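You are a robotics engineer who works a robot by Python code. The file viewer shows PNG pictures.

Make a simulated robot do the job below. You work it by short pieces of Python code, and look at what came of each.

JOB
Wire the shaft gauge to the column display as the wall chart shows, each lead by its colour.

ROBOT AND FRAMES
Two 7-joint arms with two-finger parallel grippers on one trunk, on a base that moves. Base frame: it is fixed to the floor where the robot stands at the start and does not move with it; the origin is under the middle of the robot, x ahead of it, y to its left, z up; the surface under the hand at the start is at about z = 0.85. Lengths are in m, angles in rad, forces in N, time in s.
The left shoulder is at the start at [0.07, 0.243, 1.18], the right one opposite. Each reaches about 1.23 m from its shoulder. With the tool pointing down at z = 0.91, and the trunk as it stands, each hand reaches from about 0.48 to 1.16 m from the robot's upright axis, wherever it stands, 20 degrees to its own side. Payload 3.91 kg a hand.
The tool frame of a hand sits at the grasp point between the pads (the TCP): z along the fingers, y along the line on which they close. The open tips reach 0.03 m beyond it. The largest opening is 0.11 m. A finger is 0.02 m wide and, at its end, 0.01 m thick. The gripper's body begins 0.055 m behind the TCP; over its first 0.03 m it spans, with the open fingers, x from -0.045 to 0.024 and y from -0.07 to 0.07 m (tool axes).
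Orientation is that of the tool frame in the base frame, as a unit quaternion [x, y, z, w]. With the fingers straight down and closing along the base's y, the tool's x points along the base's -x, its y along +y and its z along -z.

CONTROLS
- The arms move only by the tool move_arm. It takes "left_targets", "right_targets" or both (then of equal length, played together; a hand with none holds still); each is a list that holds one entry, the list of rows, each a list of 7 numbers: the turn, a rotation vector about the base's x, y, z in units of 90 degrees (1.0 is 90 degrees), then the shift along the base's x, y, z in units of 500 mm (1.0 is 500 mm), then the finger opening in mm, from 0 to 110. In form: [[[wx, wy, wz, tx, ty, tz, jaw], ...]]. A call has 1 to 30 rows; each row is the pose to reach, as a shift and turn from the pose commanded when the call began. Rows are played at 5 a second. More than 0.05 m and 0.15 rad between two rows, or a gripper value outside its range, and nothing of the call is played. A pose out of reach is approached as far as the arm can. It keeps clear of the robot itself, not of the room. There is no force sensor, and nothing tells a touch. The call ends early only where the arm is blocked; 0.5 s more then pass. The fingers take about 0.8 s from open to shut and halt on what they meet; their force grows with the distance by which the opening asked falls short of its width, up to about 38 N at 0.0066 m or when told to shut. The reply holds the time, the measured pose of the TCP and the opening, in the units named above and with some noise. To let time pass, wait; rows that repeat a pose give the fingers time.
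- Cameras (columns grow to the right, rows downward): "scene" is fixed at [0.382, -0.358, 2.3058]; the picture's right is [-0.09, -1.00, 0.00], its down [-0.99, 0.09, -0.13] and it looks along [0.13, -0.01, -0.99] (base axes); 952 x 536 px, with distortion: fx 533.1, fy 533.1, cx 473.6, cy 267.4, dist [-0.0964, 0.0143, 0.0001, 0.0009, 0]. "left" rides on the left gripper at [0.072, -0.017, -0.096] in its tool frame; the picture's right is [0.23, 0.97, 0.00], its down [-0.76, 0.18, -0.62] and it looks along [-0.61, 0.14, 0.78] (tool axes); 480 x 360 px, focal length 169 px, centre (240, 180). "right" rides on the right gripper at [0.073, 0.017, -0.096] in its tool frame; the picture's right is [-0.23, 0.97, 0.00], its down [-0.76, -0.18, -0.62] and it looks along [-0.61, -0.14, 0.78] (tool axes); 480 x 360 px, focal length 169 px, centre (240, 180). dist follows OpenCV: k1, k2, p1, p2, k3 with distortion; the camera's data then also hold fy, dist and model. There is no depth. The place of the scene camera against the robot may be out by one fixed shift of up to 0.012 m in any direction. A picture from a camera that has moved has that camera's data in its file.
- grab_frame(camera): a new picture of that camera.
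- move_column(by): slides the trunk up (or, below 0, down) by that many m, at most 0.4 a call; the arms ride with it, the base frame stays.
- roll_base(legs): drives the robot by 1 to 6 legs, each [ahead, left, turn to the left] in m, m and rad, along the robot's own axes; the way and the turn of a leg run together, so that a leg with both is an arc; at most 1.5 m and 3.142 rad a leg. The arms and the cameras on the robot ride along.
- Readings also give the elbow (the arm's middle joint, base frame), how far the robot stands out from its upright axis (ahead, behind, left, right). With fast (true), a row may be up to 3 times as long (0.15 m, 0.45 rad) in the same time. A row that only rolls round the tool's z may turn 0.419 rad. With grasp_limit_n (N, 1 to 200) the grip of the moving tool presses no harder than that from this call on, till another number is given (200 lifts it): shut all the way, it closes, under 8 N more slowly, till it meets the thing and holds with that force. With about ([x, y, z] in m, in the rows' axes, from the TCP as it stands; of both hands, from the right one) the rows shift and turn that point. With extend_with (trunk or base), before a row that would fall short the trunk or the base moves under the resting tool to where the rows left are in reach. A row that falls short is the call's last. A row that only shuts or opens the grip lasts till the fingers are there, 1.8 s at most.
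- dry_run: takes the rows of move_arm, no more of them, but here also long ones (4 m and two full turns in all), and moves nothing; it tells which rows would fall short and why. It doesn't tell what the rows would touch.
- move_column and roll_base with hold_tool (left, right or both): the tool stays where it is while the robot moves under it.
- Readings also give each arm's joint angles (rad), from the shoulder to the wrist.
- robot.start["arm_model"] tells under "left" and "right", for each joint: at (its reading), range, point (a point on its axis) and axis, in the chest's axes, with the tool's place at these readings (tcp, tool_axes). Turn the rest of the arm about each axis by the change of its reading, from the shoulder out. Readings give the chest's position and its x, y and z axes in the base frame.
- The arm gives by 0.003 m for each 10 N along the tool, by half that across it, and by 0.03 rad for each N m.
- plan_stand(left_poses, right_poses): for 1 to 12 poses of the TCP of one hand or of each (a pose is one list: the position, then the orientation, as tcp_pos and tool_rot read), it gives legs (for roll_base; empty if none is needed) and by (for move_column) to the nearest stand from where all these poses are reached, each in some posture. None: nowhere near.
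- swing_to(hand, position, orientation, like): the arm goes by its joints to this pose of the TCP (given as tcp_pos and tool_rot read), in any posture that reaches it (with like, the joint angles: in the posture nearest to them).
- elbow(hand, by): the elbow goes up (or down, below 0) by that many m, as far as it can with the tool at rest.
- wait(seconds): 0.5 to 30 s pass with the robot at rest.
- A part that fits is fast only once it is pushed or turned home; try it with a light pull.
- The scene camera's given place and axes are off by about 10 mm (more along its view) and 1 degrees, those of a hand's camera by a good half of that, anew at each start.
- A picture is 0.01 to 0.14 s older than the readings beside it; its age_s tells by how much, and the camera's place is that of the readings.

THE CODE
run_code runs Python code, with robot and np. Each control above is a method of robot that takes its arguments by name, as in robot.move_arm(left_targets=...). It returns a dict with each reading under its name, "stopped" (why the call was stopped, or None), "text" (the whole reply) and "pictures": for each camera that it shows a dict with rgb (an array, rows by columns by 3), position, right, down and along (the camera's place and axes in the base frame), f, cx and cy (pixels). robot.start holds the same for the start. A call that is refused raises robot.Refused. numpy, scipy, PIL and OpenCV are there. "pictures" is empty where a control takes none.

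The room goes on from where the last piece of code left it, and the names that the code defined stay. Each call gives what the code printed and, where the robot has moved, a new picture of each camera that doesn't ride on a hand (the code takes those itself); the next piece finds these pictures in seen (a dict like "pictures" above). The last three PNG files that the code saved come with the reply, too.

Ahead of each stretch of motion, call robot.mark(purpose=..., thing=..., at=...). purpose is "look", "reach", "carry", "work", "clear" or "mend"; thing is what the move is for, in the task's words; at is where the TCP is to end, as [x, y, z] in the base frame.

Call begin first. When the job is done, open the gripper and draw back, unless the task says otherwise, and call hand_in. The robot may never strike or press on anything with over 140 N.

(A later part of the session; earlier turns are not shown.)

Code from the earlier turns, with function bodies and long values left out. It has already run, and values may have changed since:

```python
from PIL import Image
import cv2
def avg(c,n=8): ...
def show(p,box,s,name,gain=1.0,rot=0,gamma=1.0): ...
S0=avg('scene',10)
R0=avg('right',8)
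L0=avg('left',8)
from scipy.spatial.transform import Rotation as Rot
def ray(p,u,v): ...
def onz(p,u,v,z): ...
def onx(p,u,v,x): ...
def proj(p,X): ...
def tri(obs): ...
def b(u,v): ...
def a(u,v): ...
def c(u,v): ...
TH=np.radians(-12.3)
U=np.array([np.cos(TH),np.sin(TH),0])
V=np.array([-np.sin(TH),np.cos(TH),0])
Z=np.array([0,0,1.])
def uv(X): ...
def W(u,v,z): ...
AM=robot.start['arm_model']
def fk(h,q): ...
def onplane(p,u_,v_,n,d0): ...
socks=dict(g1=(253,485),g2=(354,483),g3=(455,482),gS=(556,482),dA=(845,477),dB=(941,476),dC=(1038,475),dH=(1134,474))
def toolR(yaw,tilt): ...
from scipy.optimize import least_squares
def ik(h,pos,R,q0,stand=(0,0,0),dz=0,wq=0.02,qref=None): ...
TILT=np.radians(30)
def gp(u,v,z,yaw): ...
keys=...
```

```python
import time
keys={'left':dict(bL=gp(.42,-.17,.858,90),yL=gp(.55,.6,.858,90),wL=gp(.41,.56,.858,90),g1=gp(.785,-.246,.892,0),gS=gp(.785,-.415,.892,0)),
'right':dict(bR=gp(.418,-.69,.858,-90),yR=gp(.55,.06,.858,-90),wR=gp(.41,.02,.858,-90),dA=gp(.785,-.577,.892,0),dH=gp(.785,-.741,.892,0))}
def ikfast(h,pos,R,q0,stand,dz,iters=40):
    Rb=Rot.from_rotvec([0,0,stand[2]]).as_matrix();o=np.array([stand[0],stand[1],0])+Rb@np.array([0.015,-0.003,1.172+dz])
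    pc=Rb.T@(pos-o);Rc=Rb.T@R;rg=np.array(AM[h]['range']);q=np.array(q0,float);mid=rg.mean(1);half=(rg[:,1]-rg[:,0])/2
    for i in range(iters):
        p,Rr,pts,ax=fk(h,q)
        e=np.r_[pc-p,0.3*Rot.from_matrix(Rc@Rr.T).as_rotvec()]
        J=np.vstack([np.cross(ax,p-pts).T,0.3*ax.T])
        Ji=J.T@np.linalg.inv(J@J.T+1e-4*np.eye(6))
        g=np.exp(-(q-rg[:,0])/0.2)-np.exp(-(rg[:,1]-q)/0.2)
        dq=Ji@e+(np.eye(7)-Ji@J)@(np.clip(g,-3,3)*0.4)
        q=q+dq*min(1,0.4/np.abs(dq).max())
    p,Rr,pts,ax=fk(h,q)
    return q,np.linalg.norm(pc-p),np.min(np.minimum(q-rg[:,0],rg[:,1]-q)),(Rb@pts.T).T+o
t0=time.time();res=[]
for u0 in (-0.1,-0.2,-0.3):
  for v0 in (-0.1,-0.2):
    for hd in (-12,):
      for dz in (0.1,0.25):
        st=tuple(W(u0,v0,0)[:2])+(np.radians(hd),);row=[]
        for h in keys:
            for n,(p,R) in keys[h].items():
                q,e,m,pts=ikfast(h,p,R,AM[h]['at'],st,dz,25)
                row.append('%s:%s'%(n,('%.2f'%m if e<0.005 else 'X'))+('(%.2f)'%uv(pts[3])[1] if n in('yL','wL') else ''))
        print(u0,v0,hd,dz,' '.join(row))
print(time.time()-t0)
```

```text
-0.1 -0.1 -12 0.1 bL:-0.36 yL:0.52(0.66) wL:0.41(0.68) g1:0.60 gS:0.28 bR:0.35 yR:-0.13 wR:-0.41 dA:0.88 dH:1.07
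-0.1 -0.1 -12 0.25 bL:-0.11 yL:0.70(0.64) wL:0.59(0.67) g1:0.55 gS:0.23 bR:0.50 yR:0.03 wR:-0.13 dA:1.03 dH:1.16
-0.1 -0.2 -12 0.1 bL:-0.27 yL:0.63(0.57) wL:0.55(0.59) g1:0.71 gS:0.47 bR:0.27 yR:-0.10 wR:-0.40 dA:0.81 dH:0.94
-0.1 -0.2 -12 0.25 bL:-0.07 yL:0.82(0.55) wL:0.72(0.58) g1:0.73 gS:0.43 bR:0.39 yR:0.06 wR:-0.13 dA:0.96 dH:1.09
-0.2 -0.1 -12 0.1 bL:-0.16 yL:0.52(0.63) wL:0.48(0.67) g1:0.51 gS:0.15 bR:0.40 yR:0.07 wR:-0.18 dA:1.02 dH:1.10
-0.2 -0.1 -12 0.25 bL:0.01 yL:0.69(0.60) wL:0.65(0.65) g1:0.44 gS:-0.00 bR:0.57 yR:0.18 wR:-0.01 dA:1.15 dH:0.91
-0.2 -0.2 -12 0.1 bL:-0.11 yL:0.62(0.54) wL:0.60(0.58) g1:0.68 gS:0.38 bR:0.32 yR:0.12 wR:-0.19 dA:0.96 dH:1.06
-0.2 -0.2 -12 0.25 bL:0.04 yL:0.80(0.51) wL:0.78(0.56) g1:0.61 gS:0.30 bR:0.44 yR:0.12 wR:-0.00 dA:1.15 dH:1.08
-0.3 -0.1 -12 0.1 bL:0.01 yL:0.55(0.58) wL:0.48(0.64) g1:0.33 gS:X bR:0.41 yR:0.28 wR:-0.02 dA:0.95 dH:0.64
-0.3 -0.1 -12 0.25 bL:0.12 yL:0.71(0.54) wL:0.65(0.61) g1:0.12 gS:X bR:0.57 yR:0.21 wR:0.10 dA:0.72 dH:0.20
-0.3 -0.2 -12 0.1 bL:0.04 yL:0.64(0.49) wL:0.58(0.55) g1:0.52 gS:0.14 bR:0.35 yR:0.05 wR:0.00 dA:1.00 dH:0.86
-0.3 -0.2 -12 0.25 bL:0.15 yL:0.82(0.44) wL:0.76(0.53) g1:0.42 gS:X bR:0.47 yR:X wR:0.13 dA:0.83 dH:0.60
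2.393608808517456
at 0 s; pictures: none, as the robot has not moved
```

```python
def gp2(u,v,z,yaw,t):
    R=toolR(TH+np.radians(yaw),np.radians(t));return W(u,v,z)-0.025*R[:,2],R
tl,tr=25,28
keys={'left':dict(bL=gp2(.425,-.175,.858,90,tl),yL=gp2(.55,.6,.858,90,tl),wL=gp2(.41,.56,.858,90,tl),g1=gp2(.785,-.246,.892,0,tl),gS=gp2(.785,-.415,.892,0,tl)),
'right':dict(bR=gp2(.425,-.70,.858,-90,tr),yR=gp2(.555,.06,.858,-90,tr),yRup=gp2(.50,.0,1.1,-70,tr),wR=gp2(.41,.02,.858,-90,tr),dA=gp2(.785,-.577,.892,0,tr),dH=gp2(.785,-.741,.892,0,tr))}
t0=time.time();res=[]
for u0 in (-0.22,-0.27,-0.32):
  for v0 in (-0.1,-0.2,-0.3):
    for hd in (-22,-12,0):
      for dz in (0.15,0.27):
        st=tuple(W(u0,v0,0)[:2])+(np.radians(hd),);row=[];ms=[]
        for h in keys:
            for n,(p,R) in keys[h].items():
                q,e,m,pts=ikfast(h,p,R,AM[h]['at'],st,dz,25)
                ms.append(m if e<0.005 else -1)
                row.append('%s:%s'%(n,('%.2f'%m if e<0.005 else 'X'))+('(%.2f)'%uv(pts[3])[1] if n in('wL',) else ''))
        res.append((min(ms),u0,v0,hd,dz,' '.join(row)))
for r in sorted(res,reverse=True)[:15]: print(round(r[0],2),*r[1:])
print(robot.plan_stand(left_poses=[list(p)+list(Rot.from_matrix(R).as_quat()) for p,R in keys['left'].values()],right_poses=[list(p)+list(Rot.from_matrix(R).as_quat()) for p,R in keys['right'].values()]))
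```

```text
0.06 -0.22 -0.2 -12 0.27 bL:0.12 yL:0.85 wL:0.85(0.55) g1:0.55 gS:0.20 bR:0.51 yR:0.09 yRup:0.26 wR:0.06 dA:1.10 dH:0.95
0.06 -0.22 -0.1 -22 0.27 bL:0.06 yL:0.84 wL:0.67(0.64) g1:0.63 gS:0.23 bR:0.56 yR:0.09 yRup:0.31 wR:0.10 dA:0.86 dH:0.52
0.03 -0.22 -0.3 0 0.27 bL:0.22 yL:0.60 wL:0.85(0.44) g1:0.40 gS:0.06 bR:0.33 yR:0.12 yRup:0.19 wR:0.03 dA:1.13 dH:1.15
-0.02 -0.27 -0.2 -12 0.15 bL:0.06 yL:0.70 wL:0.68(0.56) g1:0.53 gS:0.16 bR:0.41 yR:0.09 yRup:0.31 wR:-0.02 dA:1.02 dH:0.92
-0.03 -0.27 -0.1 -22 0.15 bL:-0.03 yL:0.68 wL:0.67(0.64) g1:0.62 gS:0.20 bR:0.46 yR:0.08 yRup:0.29 wR:0.05 dA:0.81 dH:0.43
-0.07 -0.27 -0.3 0 0.15 bL:0.19 yL:0.61 wL:0.70(0.45) g1:0.36 gS:-0.01 bR:0.37 yR:0.15 yRup:0.33 wR:-0.07 dA:1.00 dH:1.10
-0.08 -0.22 -0.2 -22 0.15 bL:-0.04 yL:0.78 wL:0.78(0.56) g1:0.80 gS:0.57 bR:0.39 yR:-0.08 yRup:0.14 wR:-0.01 dA:0.92 dH:0.96
-0.08 -0.22 -0.1 -22 0.15 bL:-0.08 yL:0.69 wL:0.64(0.65) g1:0.69 gS:0.35 bR:0.45 yR:0.14 yRup:0.31 wR:-0.03 dA:0.98 dH:0.78
-0.09 -0.22 -0.2 -12 0.15 bL:-0.00 yL:0.70 wL:0.70(0.57) g1:0.61 gS:0.30 bR:0.40 yR:0.16 yRup:0.30 wR:-0.09 dA:1.00 dH:1.08
-0.09 -0.22 -0.1 -12 0.15 bL:-0.04 yL:0.62 wL:0.59(0.66) g1:0.44 gS:0.01 bR:0.49 yR:0.15 yRup:0.29 wR:-0.09 dA:1.06 dH:0.95
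-0.12 -0.22 -0.3 -12 0.15 bL:0.06 yL:0.79 wL:0.80(0.47) g1:0.77 gS:0.50 bR:0.32 yR:-0.12 yRup:0.15 wR:-0.05 dA:0.95 dH:1.04
-0.12 -0.22 -0.3 0 0.15 bL:0.12 yL:0.75 wL:0.70(0.47) g1:0.47 gS:0.18 bR:0.34 yR:0.16 yRup:0.24 wR:-0.12 dA:0.98 dH:1.11
-0.15 -0.22 -0.2 0 0.15 bL:0.06 yL:0.66 wL:0.62(0.56) g1:0.31 gS:-0.09 bR:0.48 yR:0.07 yRup:0.21 wR:-0.15 dA:1.06 dH:1.18
-0.22 -0.27 -0.2 -22 0.15 bL:0.01 yL:0.77 wL:0.78(0.55) g1:0.80 gS:0.49 bR:0.40 yR:-0.22 yRup:0.12 wR:0.08 dA:0.81 dH:0.71
-0.22 -0.22 -0.2 -22 0.27 bL:0.10 yL:0.95 wL:0.83(0.54) g1:0.80 gS:0.49 bR:0.46 yR:-0.22 yRup:0.15 wR:0.13 dA:0.84 dH:0.76
{'stopped': None, 'text': 'legs: [[0.075, -0.075, 0.0]]\nby: 0.0', 'legs': [[0.075, -0.075, 0.0]], 'by': 0.0, 'pictures': {}}
at 0 s; pictures: scene
```

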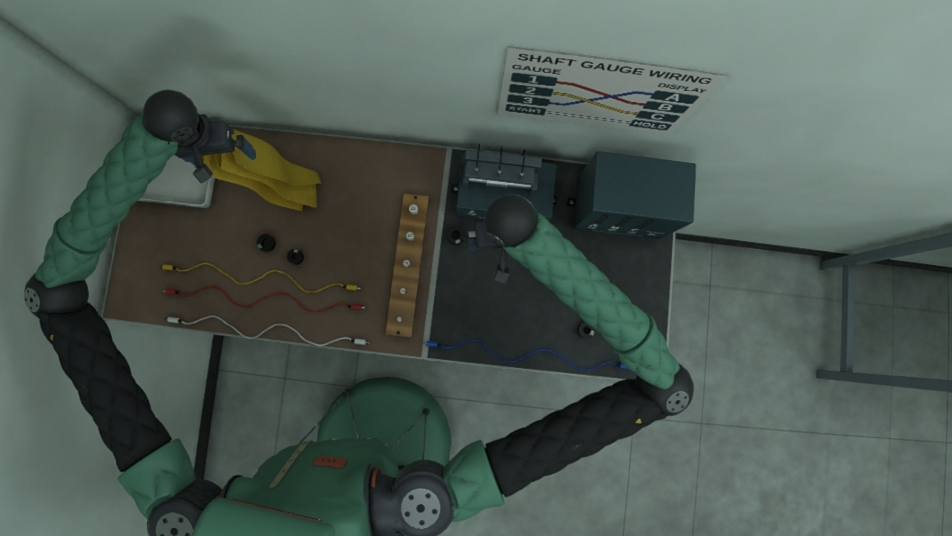

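```python
VIEWS=[('left',L0,robot.start),('right',R0,robot.start)]
th=TH;d=W(-0.22,-0.2,0)[:2]
c_,s_=np.cos(-th/2),np.sin(-th/2);leg=np.array([[c_,-s_],[s_,c_]])@d/(np.sin(th/2)/(th/2))
robot.mark(purpose='reach',thing='blue lead',at=[float(x) for x in W(0.36,-0.66,1.23)])
r=robot.roll_base(legs=[[float(leg[0]),float(leg[1]),float(th)]])
print(r['text'])
def snap(h,n=6):
    p=avg(h,n);return p
L1=avg('left',6);R1=avg('right',6)
rr=robot.grab_frame(camera='left');print(rr.keys())
show(L1,(0,0,480,360),2.5,'l.png',1.4,180);show(R1,(0,0,480,360),2.5,'r.png',1.4,180)
```

```text
clock: 2.1
left_tcp_pos: [0.5683, -0.2278, 1.2579]
left_tool_rot: [0.11, 0.994, 0.001, -0.003]
left_gripper_width: 0.1101
left_joint angles: [1.662, 0.513, -1.171, 1.543, 1.641, -2.014, 1.061]
left_elbow: [0.3908, 0.1979, 1.2393]
right_tcp_pos: [0.216, -0.7197, 1.2274]
right_tool_rot: [0.11, 0.994, 0.0, -0.002]
right_gripper_width: 0.1103
right_joint angles: [1.588, 1.309, -1.072, 2.07, 1.834, -2.014, 0.82]
right_elbow: [-0.1857, -0.9363, 1.2008]
trunk travel left (down, up): [-0.625, 0.315]
robot x, y, heading: [-0.2569, -0.1463, -0.217]
stands out: [0.884, 0.27, 0.573, 0.849]
chest position: [-0.2428, -0.1507, 1.1789]
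chest axes: [[0.9756, -0.2192, -0.0105], [0.2193, 0.9757, 0.0017], [0.0099, -0.004, 0.9999]]
dict_keys(['stopped', 'text', 'taken', 'pictures'])
at 2 s; pictures: scene, l.png, r.png
```

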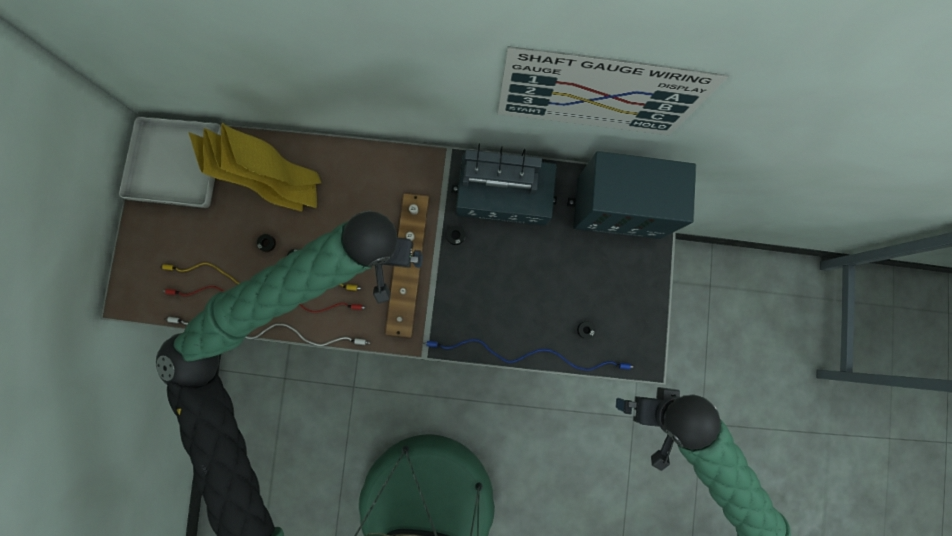

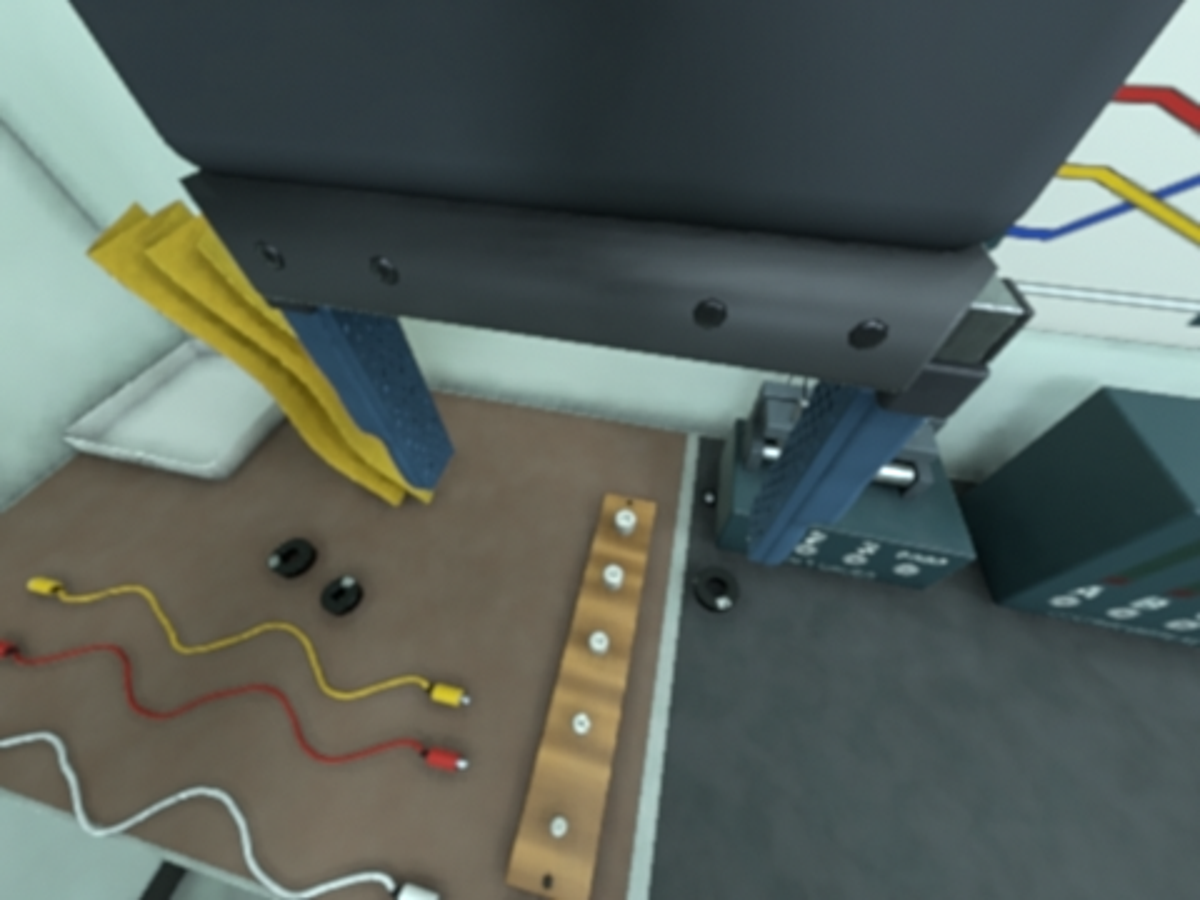

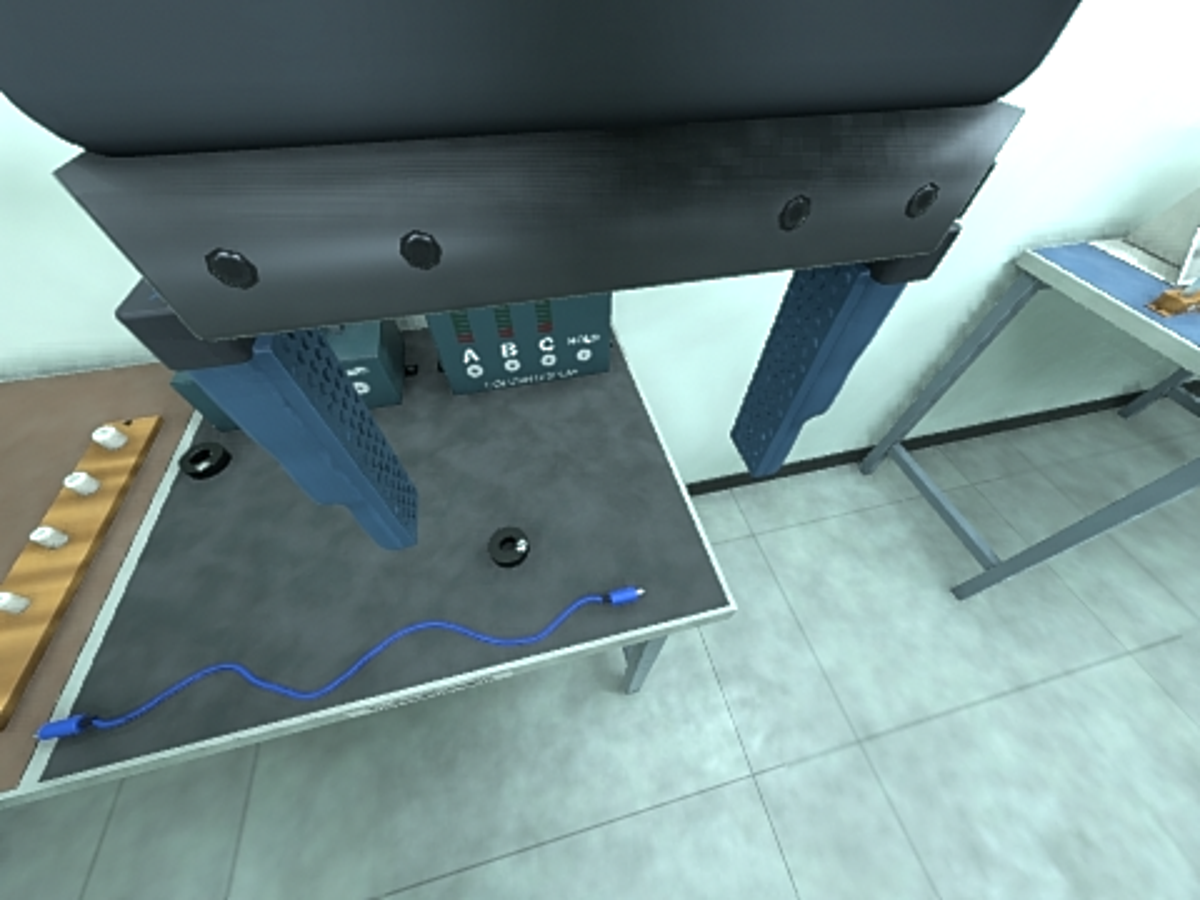

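```python
def avg(c,n=6):
    ps=[robot.grab_frame(camera=c)['pictures'][c] for i in range(n)]
    p=dict(ps[-1]);p['rgb']=np.mean([q['rgb'].astype(float) for q in ps],0)
    for k in('position','right','down','along'): p[k]=np.mean([q[k] for q in ps],0)
    p['sd']=(np.std([q['position'] for q in ps],0),np.std([q['along'] for q in ps],0));p['cam']=c
    return p
L1=avg('left',8);R1=avg('right',8);S1=avg('scene',8);L0['cam']='left';R0['cam']='right';S0['cam']='scene'
print(L1['sd'],R1['sd'],L1['position'],L1['along'])
robot.mark(purpose='reach',thing='blue lead',at=[0.216,-0.72,1.227])
r=robot.move_column(by=0.26,hold_tool='both');print(r['text']);LAST=r
```

```text
(array([0., 0., 0.]), array([0., 0., 0.])) (array([0., 0., 0.]), array([0., 0., 0.])) [ 0.4925 -0.2275  1.3522] [ 0.6194  0.0076 -0.785 ]
clock: 6.7
left_tcp_pos: [0.5646, -0.2281, 1.2581]
left_tool_rot: [0.109, 0.994, 0.001, -0.001]
left_gripper_width: 0.1101
left_joint angles: [1.391, 0.59, -1.295, 1.688, 1.435, -1.758, 1.063]
left_elbow: [0.3785, 0.238, 1.3662]
right_tcp_pos: [0.2136, -0.7207, 1.2256]
right_tool_rot: [0.11, 0.994, 0.001, -0.001]
right_gripper_width: 0.1103
right_joint angles: [1.269, 1.424, -1.283, 2.19, 1.524, -1.585, 0.761]
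right_elbow: [-0.2448, -0.9413, 1.4126]
trunk travel left (down, up): [-0.885, 0.055]
robot x, y, heading: [-0.2519, -0.1452, -0.219]
stands out: [0.876, 0.27, 0.601, 0.862]
chest position: [-0.2431, -0.1528, 1.44]
chest axes: [[0.9759, -0.2181, -0.0086], [0.2181, 0.9759, 0.0025], [0.0079, -0.0043, 1.0]]
at 7 s; pictures: scene
```

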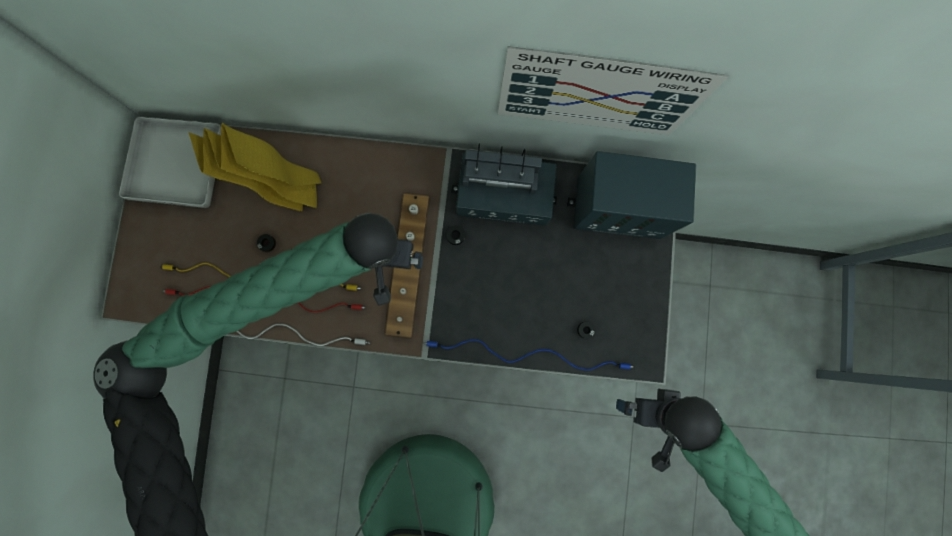

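```python
from scipy import ndimage as ndi
L2=avg('left',8);R2=avg('right',8)
def toolpose(r,h): return np.array(r[h+'_tcp_pos']),Rot.from_quat(r[h+'_tool_rot']).as_matrix()
def camR(p): 
    M=np.stack([p['right'],p['down'],p['along']],1);u_,s_,v_=np.linalg.svd(M);return u_@v_
for h,ps in (('left',[(L0,robot.start),(L2,LAST)]),('right',[(R0,robot.start),(R2,LAST)])):
    for p,r in ps:
        t,R=toolpose(r,h);print(h,R.T@(p['position']-t),Rot.from_matrix(R.T@camR(p)).as_rotvec())
print(LAST['left_tool_rot'],L2['along'],L2['position'])
def montage(p,pts,name,half=10,s=12,cols=6,gain=1.5):
    from PIL import ImageDraw
    n=len(pts);rows=(n+cols-1)//cols;w=(2*half+1)*s
    M=Image.new('RGB',(cols*(w+4),rows*(w+4)));A=Image.fromarray(np.clip(p['rgb']*gain,0,255).astype(np.uint8))
    for i,(k,(u_,v_)) in enumerate(pts.items()):
        x0,y0=int(round(u_))-half,int(round(v_))-half
        im=A.crop((x0,y0,x0+2*half+1,y0+2*half+1)).resize((w,w),Image.BICUBIC);d=ImageDraw.Draw(im)
        X,Y=(u_-x0+.5)*s,(v_-y0+.5)*s
        d.line((X-7,Y,X+7,Y),fill=(255,0,255));d.line((X,Y-7,X,Y+7),fill=(255,0,255));d.text((2,2),k,fill=(255,128,0))
        M.paste(im,((i%cols)*(w+4),(i//cols)*(w+4)))
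    M.save(name)
def blob(p,u_,v_,kind,rad):
    im=p['rgb']
    for it in range(4):
        H,Wd=im.shape[:2];yy,xx=np.mgrid[max(0,int(v_-rad-2)):min(H,int(v_+rad+3)),max(0,int(u_-rad-2)):min(Wd,int(u_+rad+3))]
        A=im[yy,xx];R_,G_,B_=A[...,0],A[...,1],A[...,2]
        f={'w':A.min(2),'k':-A.mean(2),'y':(R_+G_)/2-B_,'r':R_-G_,'b':B_-R_}[kind]
        m=np.clip(rad+0.5-np.hypot(xx-u_,yy-v_),0,1)
        lo=np.percentile(f[m>0],25);hi=f[m>0].max()
        w=np.clip((f-lo)/(hi-lo)*2.5-0.5,0,1)
        if kind in'yrb' or rad>6:
            k=max(1,int(rad/4));o=ndi.grey_opening(w,size=(2*k+1,2*k+1)) 
            if o.sum()>3:w=np.minimum(w,ndi.grey_dilation(o,size=(3,3)))
        w=w*m;u_,v_=(w*xx).sum()/w.sum(),(w*yy).sum()/w.sum()
    return (u_,v_)
def rot25(x,y): return (480-x/2.5-0.5,360-y/2.5-0.5)
OBS={}
OBS['L1']={k:blob(L1,*rot25(*xy),kd,rd) for k,(xy,kd,rd) in dict(yL=((43,586),'y',8),yR=((447,695),'y',8),rR=((443,760),'r',9),hole1=((547,881),'k',4),hole2=((629,502),'k',2),bolt1=((709,498),'w',3),g3=((856,559),'w',4),gS=((906,569),'w',4.5),dA=((1064,601),'w',5),dB=((1122,613),'w',5)).items()}
OBS['R1']={k:blob(R1,*rot25(*xy),kd,rd) for k,(xy,kd,rd) in dict(bL=((60,729),'b',11),bR=((623,596),'b',7),hole2=((128,422),'k',2.5),dA=((474,371),'w',3.5),dB=((512,365),'w',3.5),dC=((548,360),'w',3.5),dH=((584,355),'w',3.5),gS=((361,388),'w',3.5)).items()}
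OBS['R1'].update(tFR=rot25(737,606),dFL=rot25(453,394),dFR=rot25(610,371),gFR=rot25(401,403))
OBS['L1'].update(dTL=rot25(1203,480)) if False else None
OBS['L1'].update(gTR=rot25(976,555),gFR=rot25(923,588),dFL=rot25(997,602),dBTL=rot25(1109,388))
OBS['R0']={k:blob(R0,*c(*xy),'w',3) for k,xy in socks.items()}
OBS['R0']={k:c(*xy) for k,xy in socks.items()}
OBS['R0'].update(yR=blob(R0,427,27,'y',12),bolt3=blob(R0,*c(694,399),'w',2),gFR=c(615,512),dFL=c(747,508),dFR=c(1165,503),gTR=c(651,433),gTL=c(160,436),dTL=c(930,272),dTR=c(1541,266),dBTR=c(1296,45))
OBS['L0']=dict(yL=blob(L0,395,51.5,'y',9),rL=blob(L0,418,11,'r',9),hole2=blob(L0,80,26,'k',3),bolt1=blob(L0,28,19,'w',3))
montage(L1,OBS['L1'],'a.png',gain=1.3);montage(R1,OBS['R1'],'b.png',gain=1.3)
show(S1,(380,140,720,400),4.5,'c.png',2.0)
```

```text
left [ 0.0732 -0.0168 -0.0932] [-0.5639 -0.4492  1.287 ]
left [ 0.0734 -0.016  -0.0947] [-0.5683 -0.4516  1.2884]
right [ 0.0745  0.0168 -0.0964] [-0.4819 -0.6016  1.7253]
right [ 0.0725  0.0172 -0.0958] [-0.4762 -0.6023  1.7235]
[0.109, 0.994, 0.001, -0.001] [ 0.6228  0.0076 -0.7823] [ 0.4897 -0.228   1.3529]
at 7 s; pictures: a.png, b.png, c.png
```

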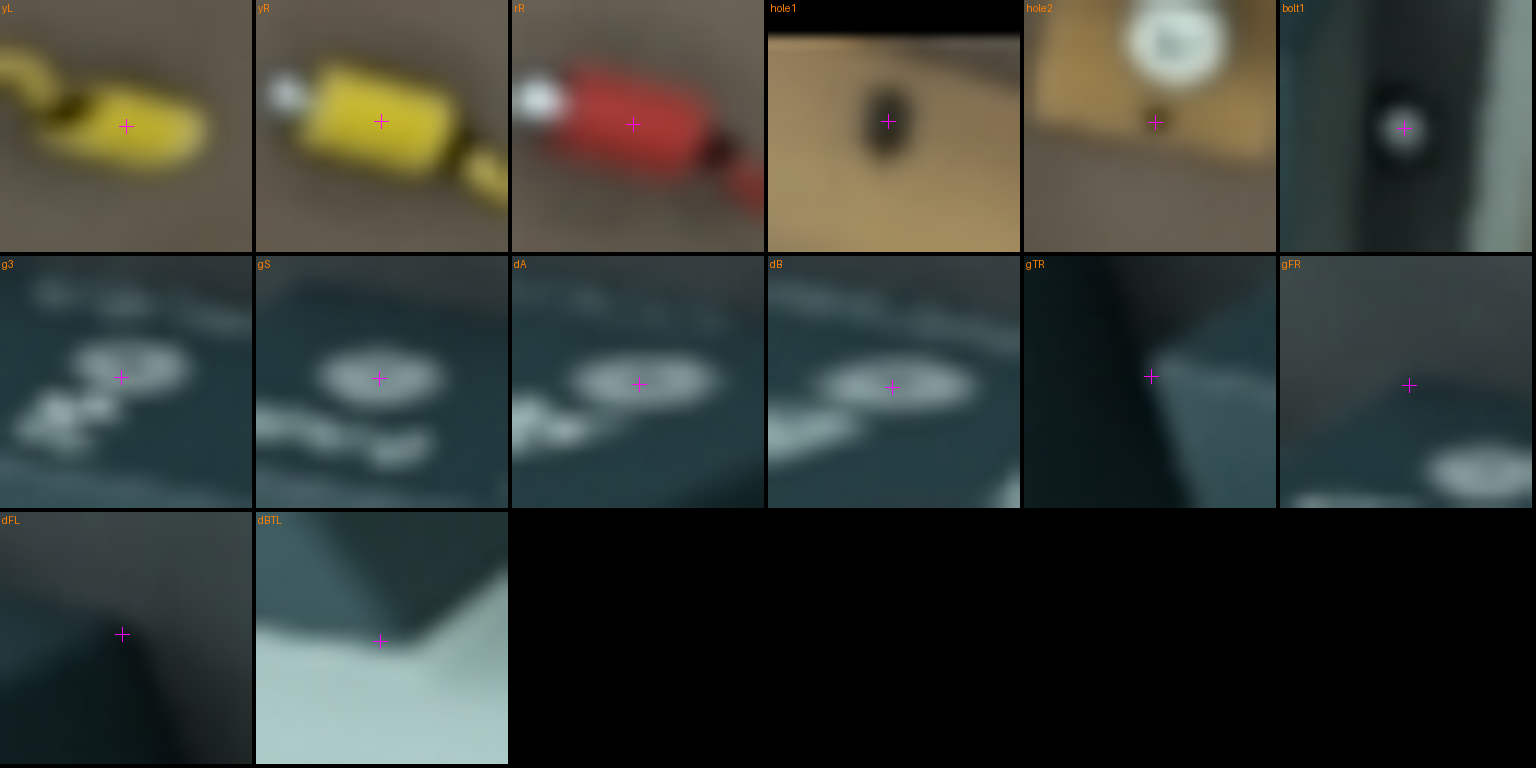

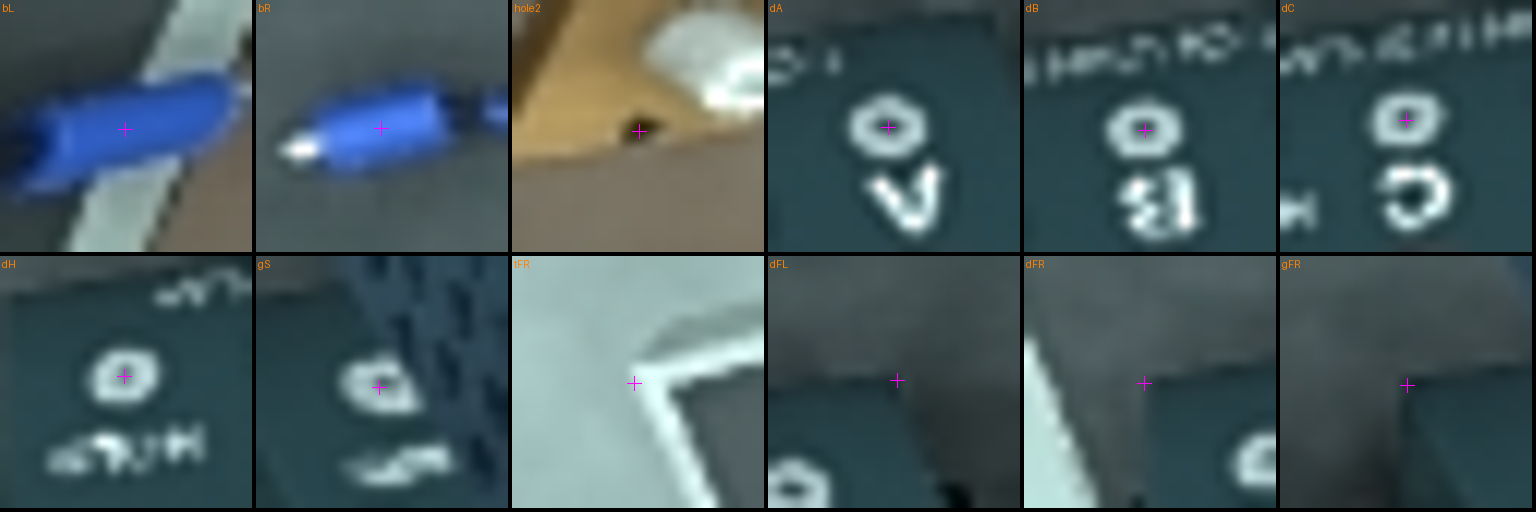

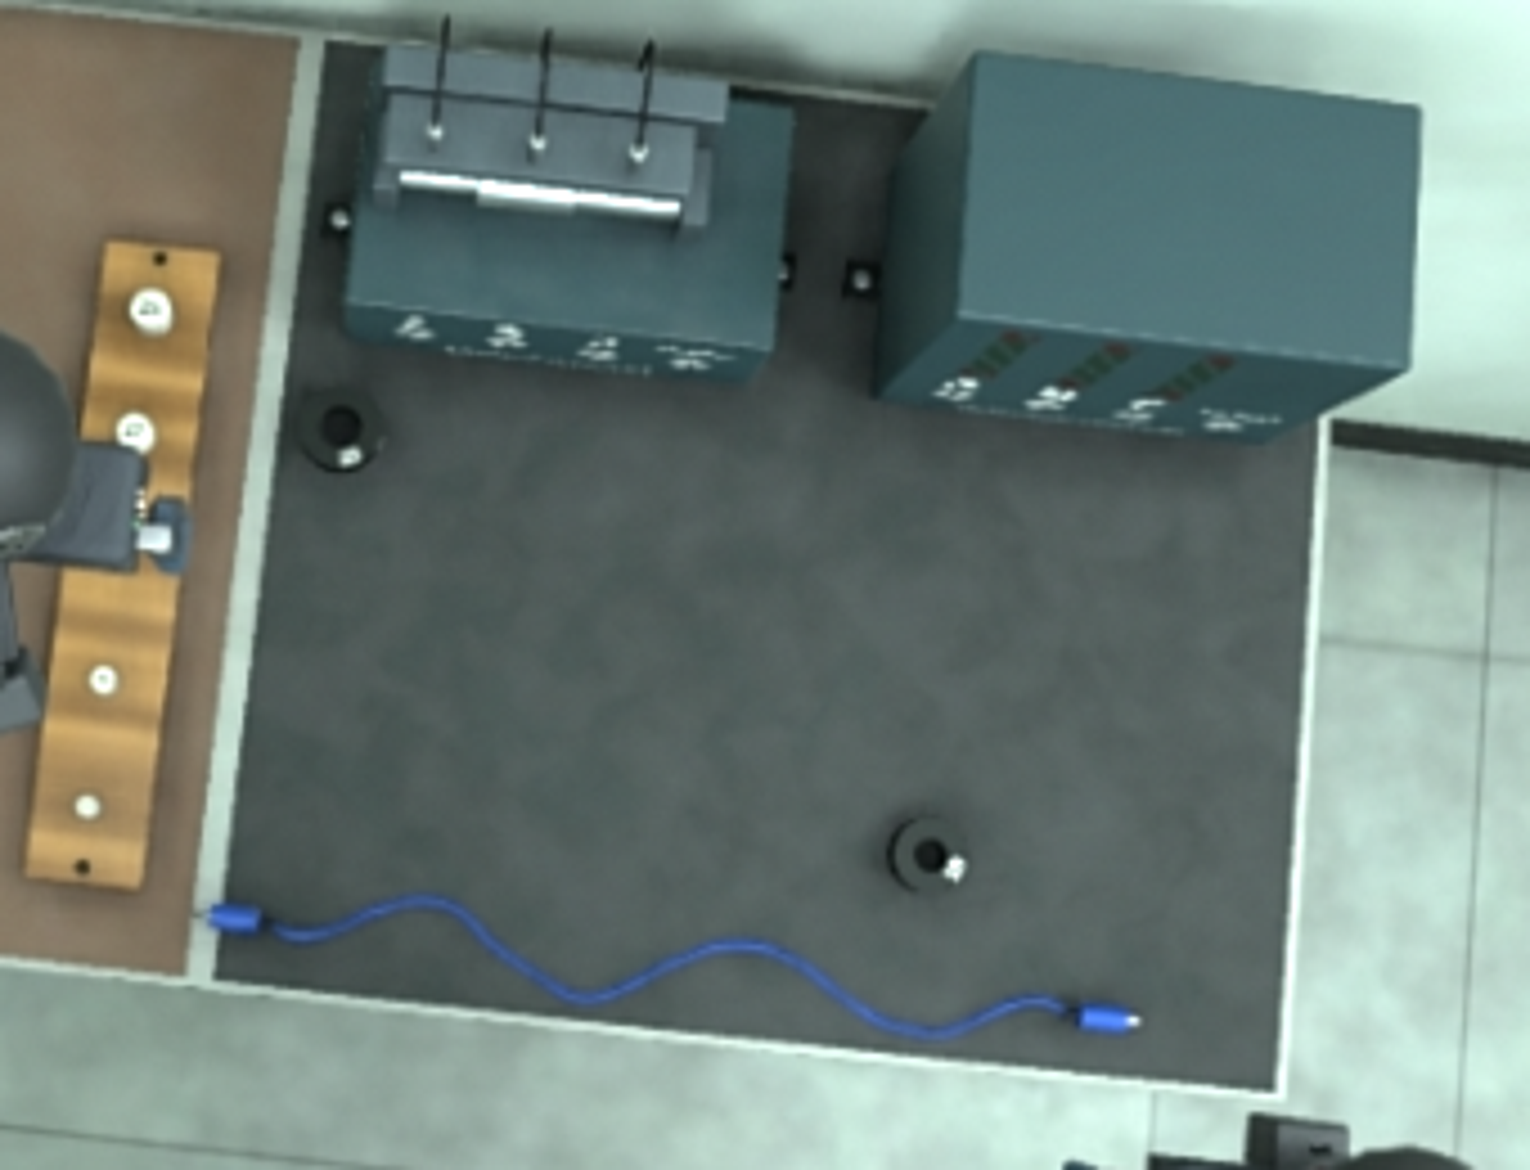

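```python
def s45(x,y): return (380+x/4.5-0.5,140+y/4.5-0.5)
def sb(x,y): return (140+x/5-0.5,220+y/5-0.5)
OBS['S0']={k:blob(S0,*sb(*xy),kd,7) for k,(xy,kd) in dict(yL=((137,237),'y'),yR=((1058,338),'y'),rL=((153,359),'r'),rR=((1083,436),'r'),wL=((165,500),'w'),wR=((1100,608),'w')).items()}
OBS['S0'].update(bL=blob(S1,*s45(235,918),'b',7),bR=blob(S1,*s45(1103,1018),'b',7),hole1=blob(S1,*s45(82,866),'k',3),hole2=blob(S1,*s45(160,259),'k',2.5),bolt1=blob(S1,*s45(340,218),'w',2.5),bolt3=blob(S1,*s45(861,279),'w',2.5),
  tFR=s45(1285,1094),dFL=s45(874,399),dFR=s45(1272,443),gFR=s45(747,383),gTR=s45(774,350),gTL=s45(345,302),dTL=s45(960,316),dTR=s45(1408,368),dBTL=s45(976,51),dBTR=s45(1421,107))
def adj(o,k,du,dv): o[k]=(o[k][0]+du,o[k][1]+dv)
adj(OBS['L1'],'g3',0.8,-0.9);adj(OBS['L1'],'dA',0.4,-0.3);adj(OBS['L1'],'dB',0.5,-0.2);adj(OBS['L1'],'gTR',-0.2,-1.8);adj(OBS['L1'],'dBTL',2.7,0.9);adj(OBS['L1'],'gFR',0,-0.7);adj(OBS['L1'],'dFL',0,-0.8)
adj(OBS['R1'],'tFR',-0.6,-1.4);adj(OBS['R1'],'dFL',-0.8,-0.3);adj(OBS['R1'],'gFR',-0.5,0)
VW=dict(S0=S0,L0=L0,R0=R0,L1=L1,R1=R1)
CAL={k:np.zeros(6) for k in('scene','left','right')}
def corr(p,cal=None,ex=None):
    cal=CAL[p['cam']] if cal is None else cal
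    if ex is not None: cal=cal+ex
    R=camR(p);q=dict(p);q['position']=p['position']+R@cal[:3];R2=R@Rot.from_rotvec(cal[3:]).as_matrix()
    q['right'],q['down'],q['along']=R2.T;return q
PT={}
SIG={}
def BA(extra=None,verbose=True,sp=0.0005,sr=0.001):
    names=sorted({k for o in OBS.values() for k in o if sum(k in oo for oo in OBS.values())>=2 or k in PT})
    for k in names:
        if k not in PT: PT[k]=tri([(corr(VW[v]),*o[k]) for v,o in OBS.items() if k in o])[0]
    vs=[v for v in OBS if VW[v]['cam']!='scene']
    x0=np.r_[CAL['scene'],CAL['left'],CAL['right'],np.zeros(6*len(vs)),np.concatenate([PT[k] for k in names])]
    def un(x):
        cal=dict(scene=x[:6],left=x[6:12],right=x[12:18]);ex={v:x[18+6*i:24+6*i] for i,v in enumerate(vs)}
        return cal,ex,dict(zip(names,x[18+6*len(vs):].reshape(-1,3)))
    def f(x,rep=False):
        cal,ex,P=un(x);r=[cal['scene']/([.012]*3+[.015]*3),cal['left']/([.004]*3+[.008]*3),cal['right']/([.004]*3+[.008]*3)]
        r+=[e/([sp]*3+[sr]*3) for e in ex.values()]
        for v,o in OBS.items():
            ks=[k for k in o if k in P];q=corr(VW[v],cal[VW[v]['cam']],ex.get(v))
            e=proj(q,np.array([P[k] for k in ks])).reshape(-1,2)-np.array([o[k] for k in ks])
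            r.append((e/np.array([SIG.get((v,k),SIG.get(v,0.5)) for k in ks])[:,None]).ravel())
            if rep: print(v,' '.join('%s(%.1f,%.1f)'%(k,*ee) for k,ee in zip(ks,e)))
        if extra: r.append(np.array(extra(P,cal)))
        return np.concatenate(r)
    s=least_squares(f,x0,loss='soft_l1',f_scale=2,x_scale=0.001)
    cal,ex,P=un(s.x);CAL.update(cal);PT.update(P)
    sd=np.sqrt(np.diag(np.linalg.pinv(s.jac.T@s.jac)));sc,_,sP=un(sd)
    if verbose:
        f(s.x,True)
        for k in cal: print(k,cal[k],'+-',sc[k])
    return sP,ex
def ex1(P,cal):
    r=[];pl=[k for k in('yL','yR','rL','rR','wL','wR','bL','bR') if k in P];zm=np.mean([P[k][2] for k in pl])
    r+=[(P[k][2]-zm)/0.0007 for k in pl]
    tb=['dFL','dFR','gFR','tFR'];r+=[(P[k][2]-(zm-0.008))/0.0015 for k in tb]
    sk=[k for k in socks if k in P];z=np.mean([P[k][2] for k in sk]);r+=[(P[k][2]-z)/0.0003 for k in sk]
    return r
for k in('wL','wR'):PT[k]=onz(S0,*OBS['S0'][k],0.858)
sP,_=BA(ex1)
for k in sP: print(k,uv(PT[k]),sP[k])
```

```text
L1 yL(0.0,0.1) yR(-0.1,-0.1) rR(-0.1,-0.1) hole1(0.1,-0.0) hole2(0.2,-0.1) bolt1(-0.2,0.3) g3(-0.0,0.0) gS(-0.1,-0.1) dA(-0.1,0.0) dB(0.1,0.1) gTR(0.1,0.4) gFR(-0.2,-0.1) dFL(0.2,-0.3) dBTL(-0.0,-0.1)
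R1 bL(0.0,0.1) bR(-0.1,-0.2) hole2(-0.1,-0.1) dA(-0.2,-0.1) dB(-0.0,-0.2) dC(0.1,-0.1) dH(0.2,-0.1) gS(0.1,-0.1) tFR(0.3,0.7) dFL(0.0,-0.0) dFR(-0.7,0.2) gFR(0.2,-0.2)
R0 g3(0.0,-0.0) gS(-0.0,0.2) dA(0.2,-0.0) dB(-0.1,-0.0) dC(-0.1,0.1) dH(-0.2,0.1) yR(0.1,0.2) bolt3(-0.2,-0.1) gFR(0.3,0.3) dFL(-0.0,-0.1) dFR(0.2,0.0) gTR(-0.3,-0.3) gTL(0.3,-0.2) dTL(-0.2,-0.1) dTR(-0.0,-0.1) dBTR(0.1,0.1)
L0 yL(0.1,0.0) rL(0.0,0.1) hole2(-0.1,0.0) bolt1(0.0,0.1)
S0 yL(0.1,0.1) yR(-0.0,0.1) rL(0.1,0.0) rR(-0.1,-0.2) wL(0.0,-0.0) wR(-0.0,-0.0) bL(-0.0,0.1) bR(-0.0,-0.2) hole1(0.1,-0.0) hole2(0.0,-0.1) bolt1(-0.0,0.4) bolt3(-0.1,-0.1) tFR(0.0,1.0) dFL(0.2,-0.3) dFR(-0.3,0.1) gFR(0.2,0.0) gTR(-0.1,0.1) gTL(0.4,-0.2) dTL(-0.2,-0.2) dTR(-0.0,-0.1) dBTL(-0.0,-0.1) dBTR(0.0,0.1)
scene [-0.0057 -0.0199  0.0127 -0.0034  0.0242  0.0073] +- [0.0062 0.008  0.0043 0.0057 0.0042 0.0028]
left [-0.0014  0.0033 -0.0047 -0.0009  0.0017 -0.0038] +- [0.0029 0.0034 0.0033 0.0049 0.0029 0.0028]
right [ 0.0001 -0.0042  0.0024  0.0052 -0.0088 -0.0062] +- [0.0031 0.0035 0.0033 0.0038 0.0031 0.0024]
bL [ 0.4365 -0.1843  0.8604] [0.0035 0.0032 0.0037]
bR [ 0.4337 -0.708   0.8605] [0.004  0.0039 0.0037]
bolt1 [ 0.867  -0.198   0.8553] [0.0043 0.0037 0.004 ]
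bolt3 [ 0.8674 -0.5227  0.8558] [0.0051 0.0047 0.0075]
dA [ 0.7951 -0.5779  0.8938] [0.0044 0.004  0.0037]
dB [ 0.7952 -0.6325  0.8938] [0.0045 0.0041 0.0037]
dBTL [ 0.9438 -0.5359  1.067 ] [0.0045 0.0042 0.0041]
dBTR [ 0.9431 -0.783   1.0697] [0.0049 0.0048 0.0042]
dC [ 0.7955 -0.6872  0.8938] [0.0046 0.0043 0.0037]
dFL [ 0.7956 -0.5378  0.853 ] [0.0044 0.004  0.0038]
dFR [ 0.7961 -0.7888  0.8528] [0.0048 0.0048 0.0038]
dH [ 0.7955 -0.7418  0.8938] [0.0047 0.0045 0.0037]
dTL [ 0.7964 -0.5375  1.069 ] [0.0043 0.004  0.0043]
dTR [ 0.7974 -0.7823  1.0693] [0.0045 0.0046 0.0039]
g3 [ 0.7946 -0.3623  0.8938] [0.0042 0.0036 0.0037]
gFR [ 0.7955 -0.4588  0.8521] [0.0044 0.0038 0.0038]
gS [ 0.7947 -0.4179  0.8938] [0.0042 0.0036 0.0037]
gTL [ 0.796  -0.2109  0.9447] [0.0046 0.0034 0.0065]
gTR [ 0.7963 -0.4595  0.9422] [0.0042 0.0039 0.0044]
hole1 [ 0.4564 -0.0912  0.8594] [0.0036 0.0032 0.0116]
hole2 [ 0.8291 -0.0914  0.864 ] [0.0041 0.0035 0.0038]
rL [0.4928 0.5504 0.8605] [0.0036 0.0037 0.0037]
rR [0.5126 0.0303 0.8605] [0.0035 0.0031 0.0037]
tFR [ 0.3961 -0.8264  0.8518] [0.0042 0.0042 0.0039]
wL [0.4173 0.5303 0.8605] [0.0037 0.004  0.0037]
wR [0.421  0.0074 0.8605] [0.0036 0.0032 0.0037]
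yL [0.559  0.5709 0.8604] [0.0036 0.0039 0.0037]
yR [0.5628 0.0503 0.8605] [0.0035 0.0031 0.0037]
at 7 s; pictures: none, as the robot has not moved
```

```python
show(R2,(290,120,400,240),9,'a.png',1.8,180);show(R2,(120,150,210,260),9,'b.png',1.8,180)
JAW={'left':110.,'right':110.}
CMD={h:toolpose(LAST,h) for h in('left','right')}
from scipy.spatial.transform import Slerp
def torow(h,p,R,j):
    p0,R0=CMD[h]
    return [float(x) for x in np.r_[Rot.from_matrix(R@R0.T).as_rotvec()/(np.pi/2),(p-p0)/0.5,np.clip(j,0,110)]]
def dry(**kw):
    a={h+'_targets':[[torow(h,p,R,JAW[h]) for p,R in v]] for h,v in kw.items()}
    print(robot.dry_run(**a)['text'])
TL=dict(left=np.radians(26),right=np.radians(28))
def tipPose(h,tip,yawdeg,tilt=None):
    R=toolR(TH+np.radians(yawdeg),TL[h] if tilt is None else tilt);return np.array(tip)-0.03*R[:,2],R
dry(left=[tipPose('left',PT['bL']+[0,0,.12],90),tipPose('left',PT['bL'],90),tipPose('left',PT['bL']+[0,0,.12],90),tipPose('left',PT['g3']-0.015*U,0)],
    right=[tipPose('right',PT['bR']+[0,0,.12],-90),tipPose('right',PT['bR'],-90),tipPose('right',PT['bR']+[0,0,.12],-90),tipPose('right',PT['dA']-0.015*U,0)])
dry(left=[tipPose('left',PT['wL']+[0,0,.12],90),tipPose('left',PT['wL'],90),tipPose('left',PT['wL']+[0,0,.25],90),tipPose('left',PT['gS']-0.015*U,0)],
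    right=[tipPose('right',PT['wR']+[0,0,.12],-90),tipPose('right',PT['wR'],-90),tipPose('right',PT['wR']+[0,0,.25],-90),tipPose('right',PT['dH']-0.015*U,0)])
dry(left=[tipPose('left',PT['yL']+[0,0,.12],90),tipPose('left',PT['yL'],90)],
    right=[tipPose('right',PT['yR']+[0,0,.12],-90),tipPose('right',PT['yR'],-90)])
```

```text
every row is in reach
right hand would fall short: row 2, 3 (row 2: joint 2, 7 at its end (1 is at the shoulder); short by 0.071 m and 0.017 rad; another posture of the arm reaches the last pose; with extend_with the robot looks for a place from which the rows are in reach)
every row is in reach
at 7 s; pictures: scene, a.png, b.png
```

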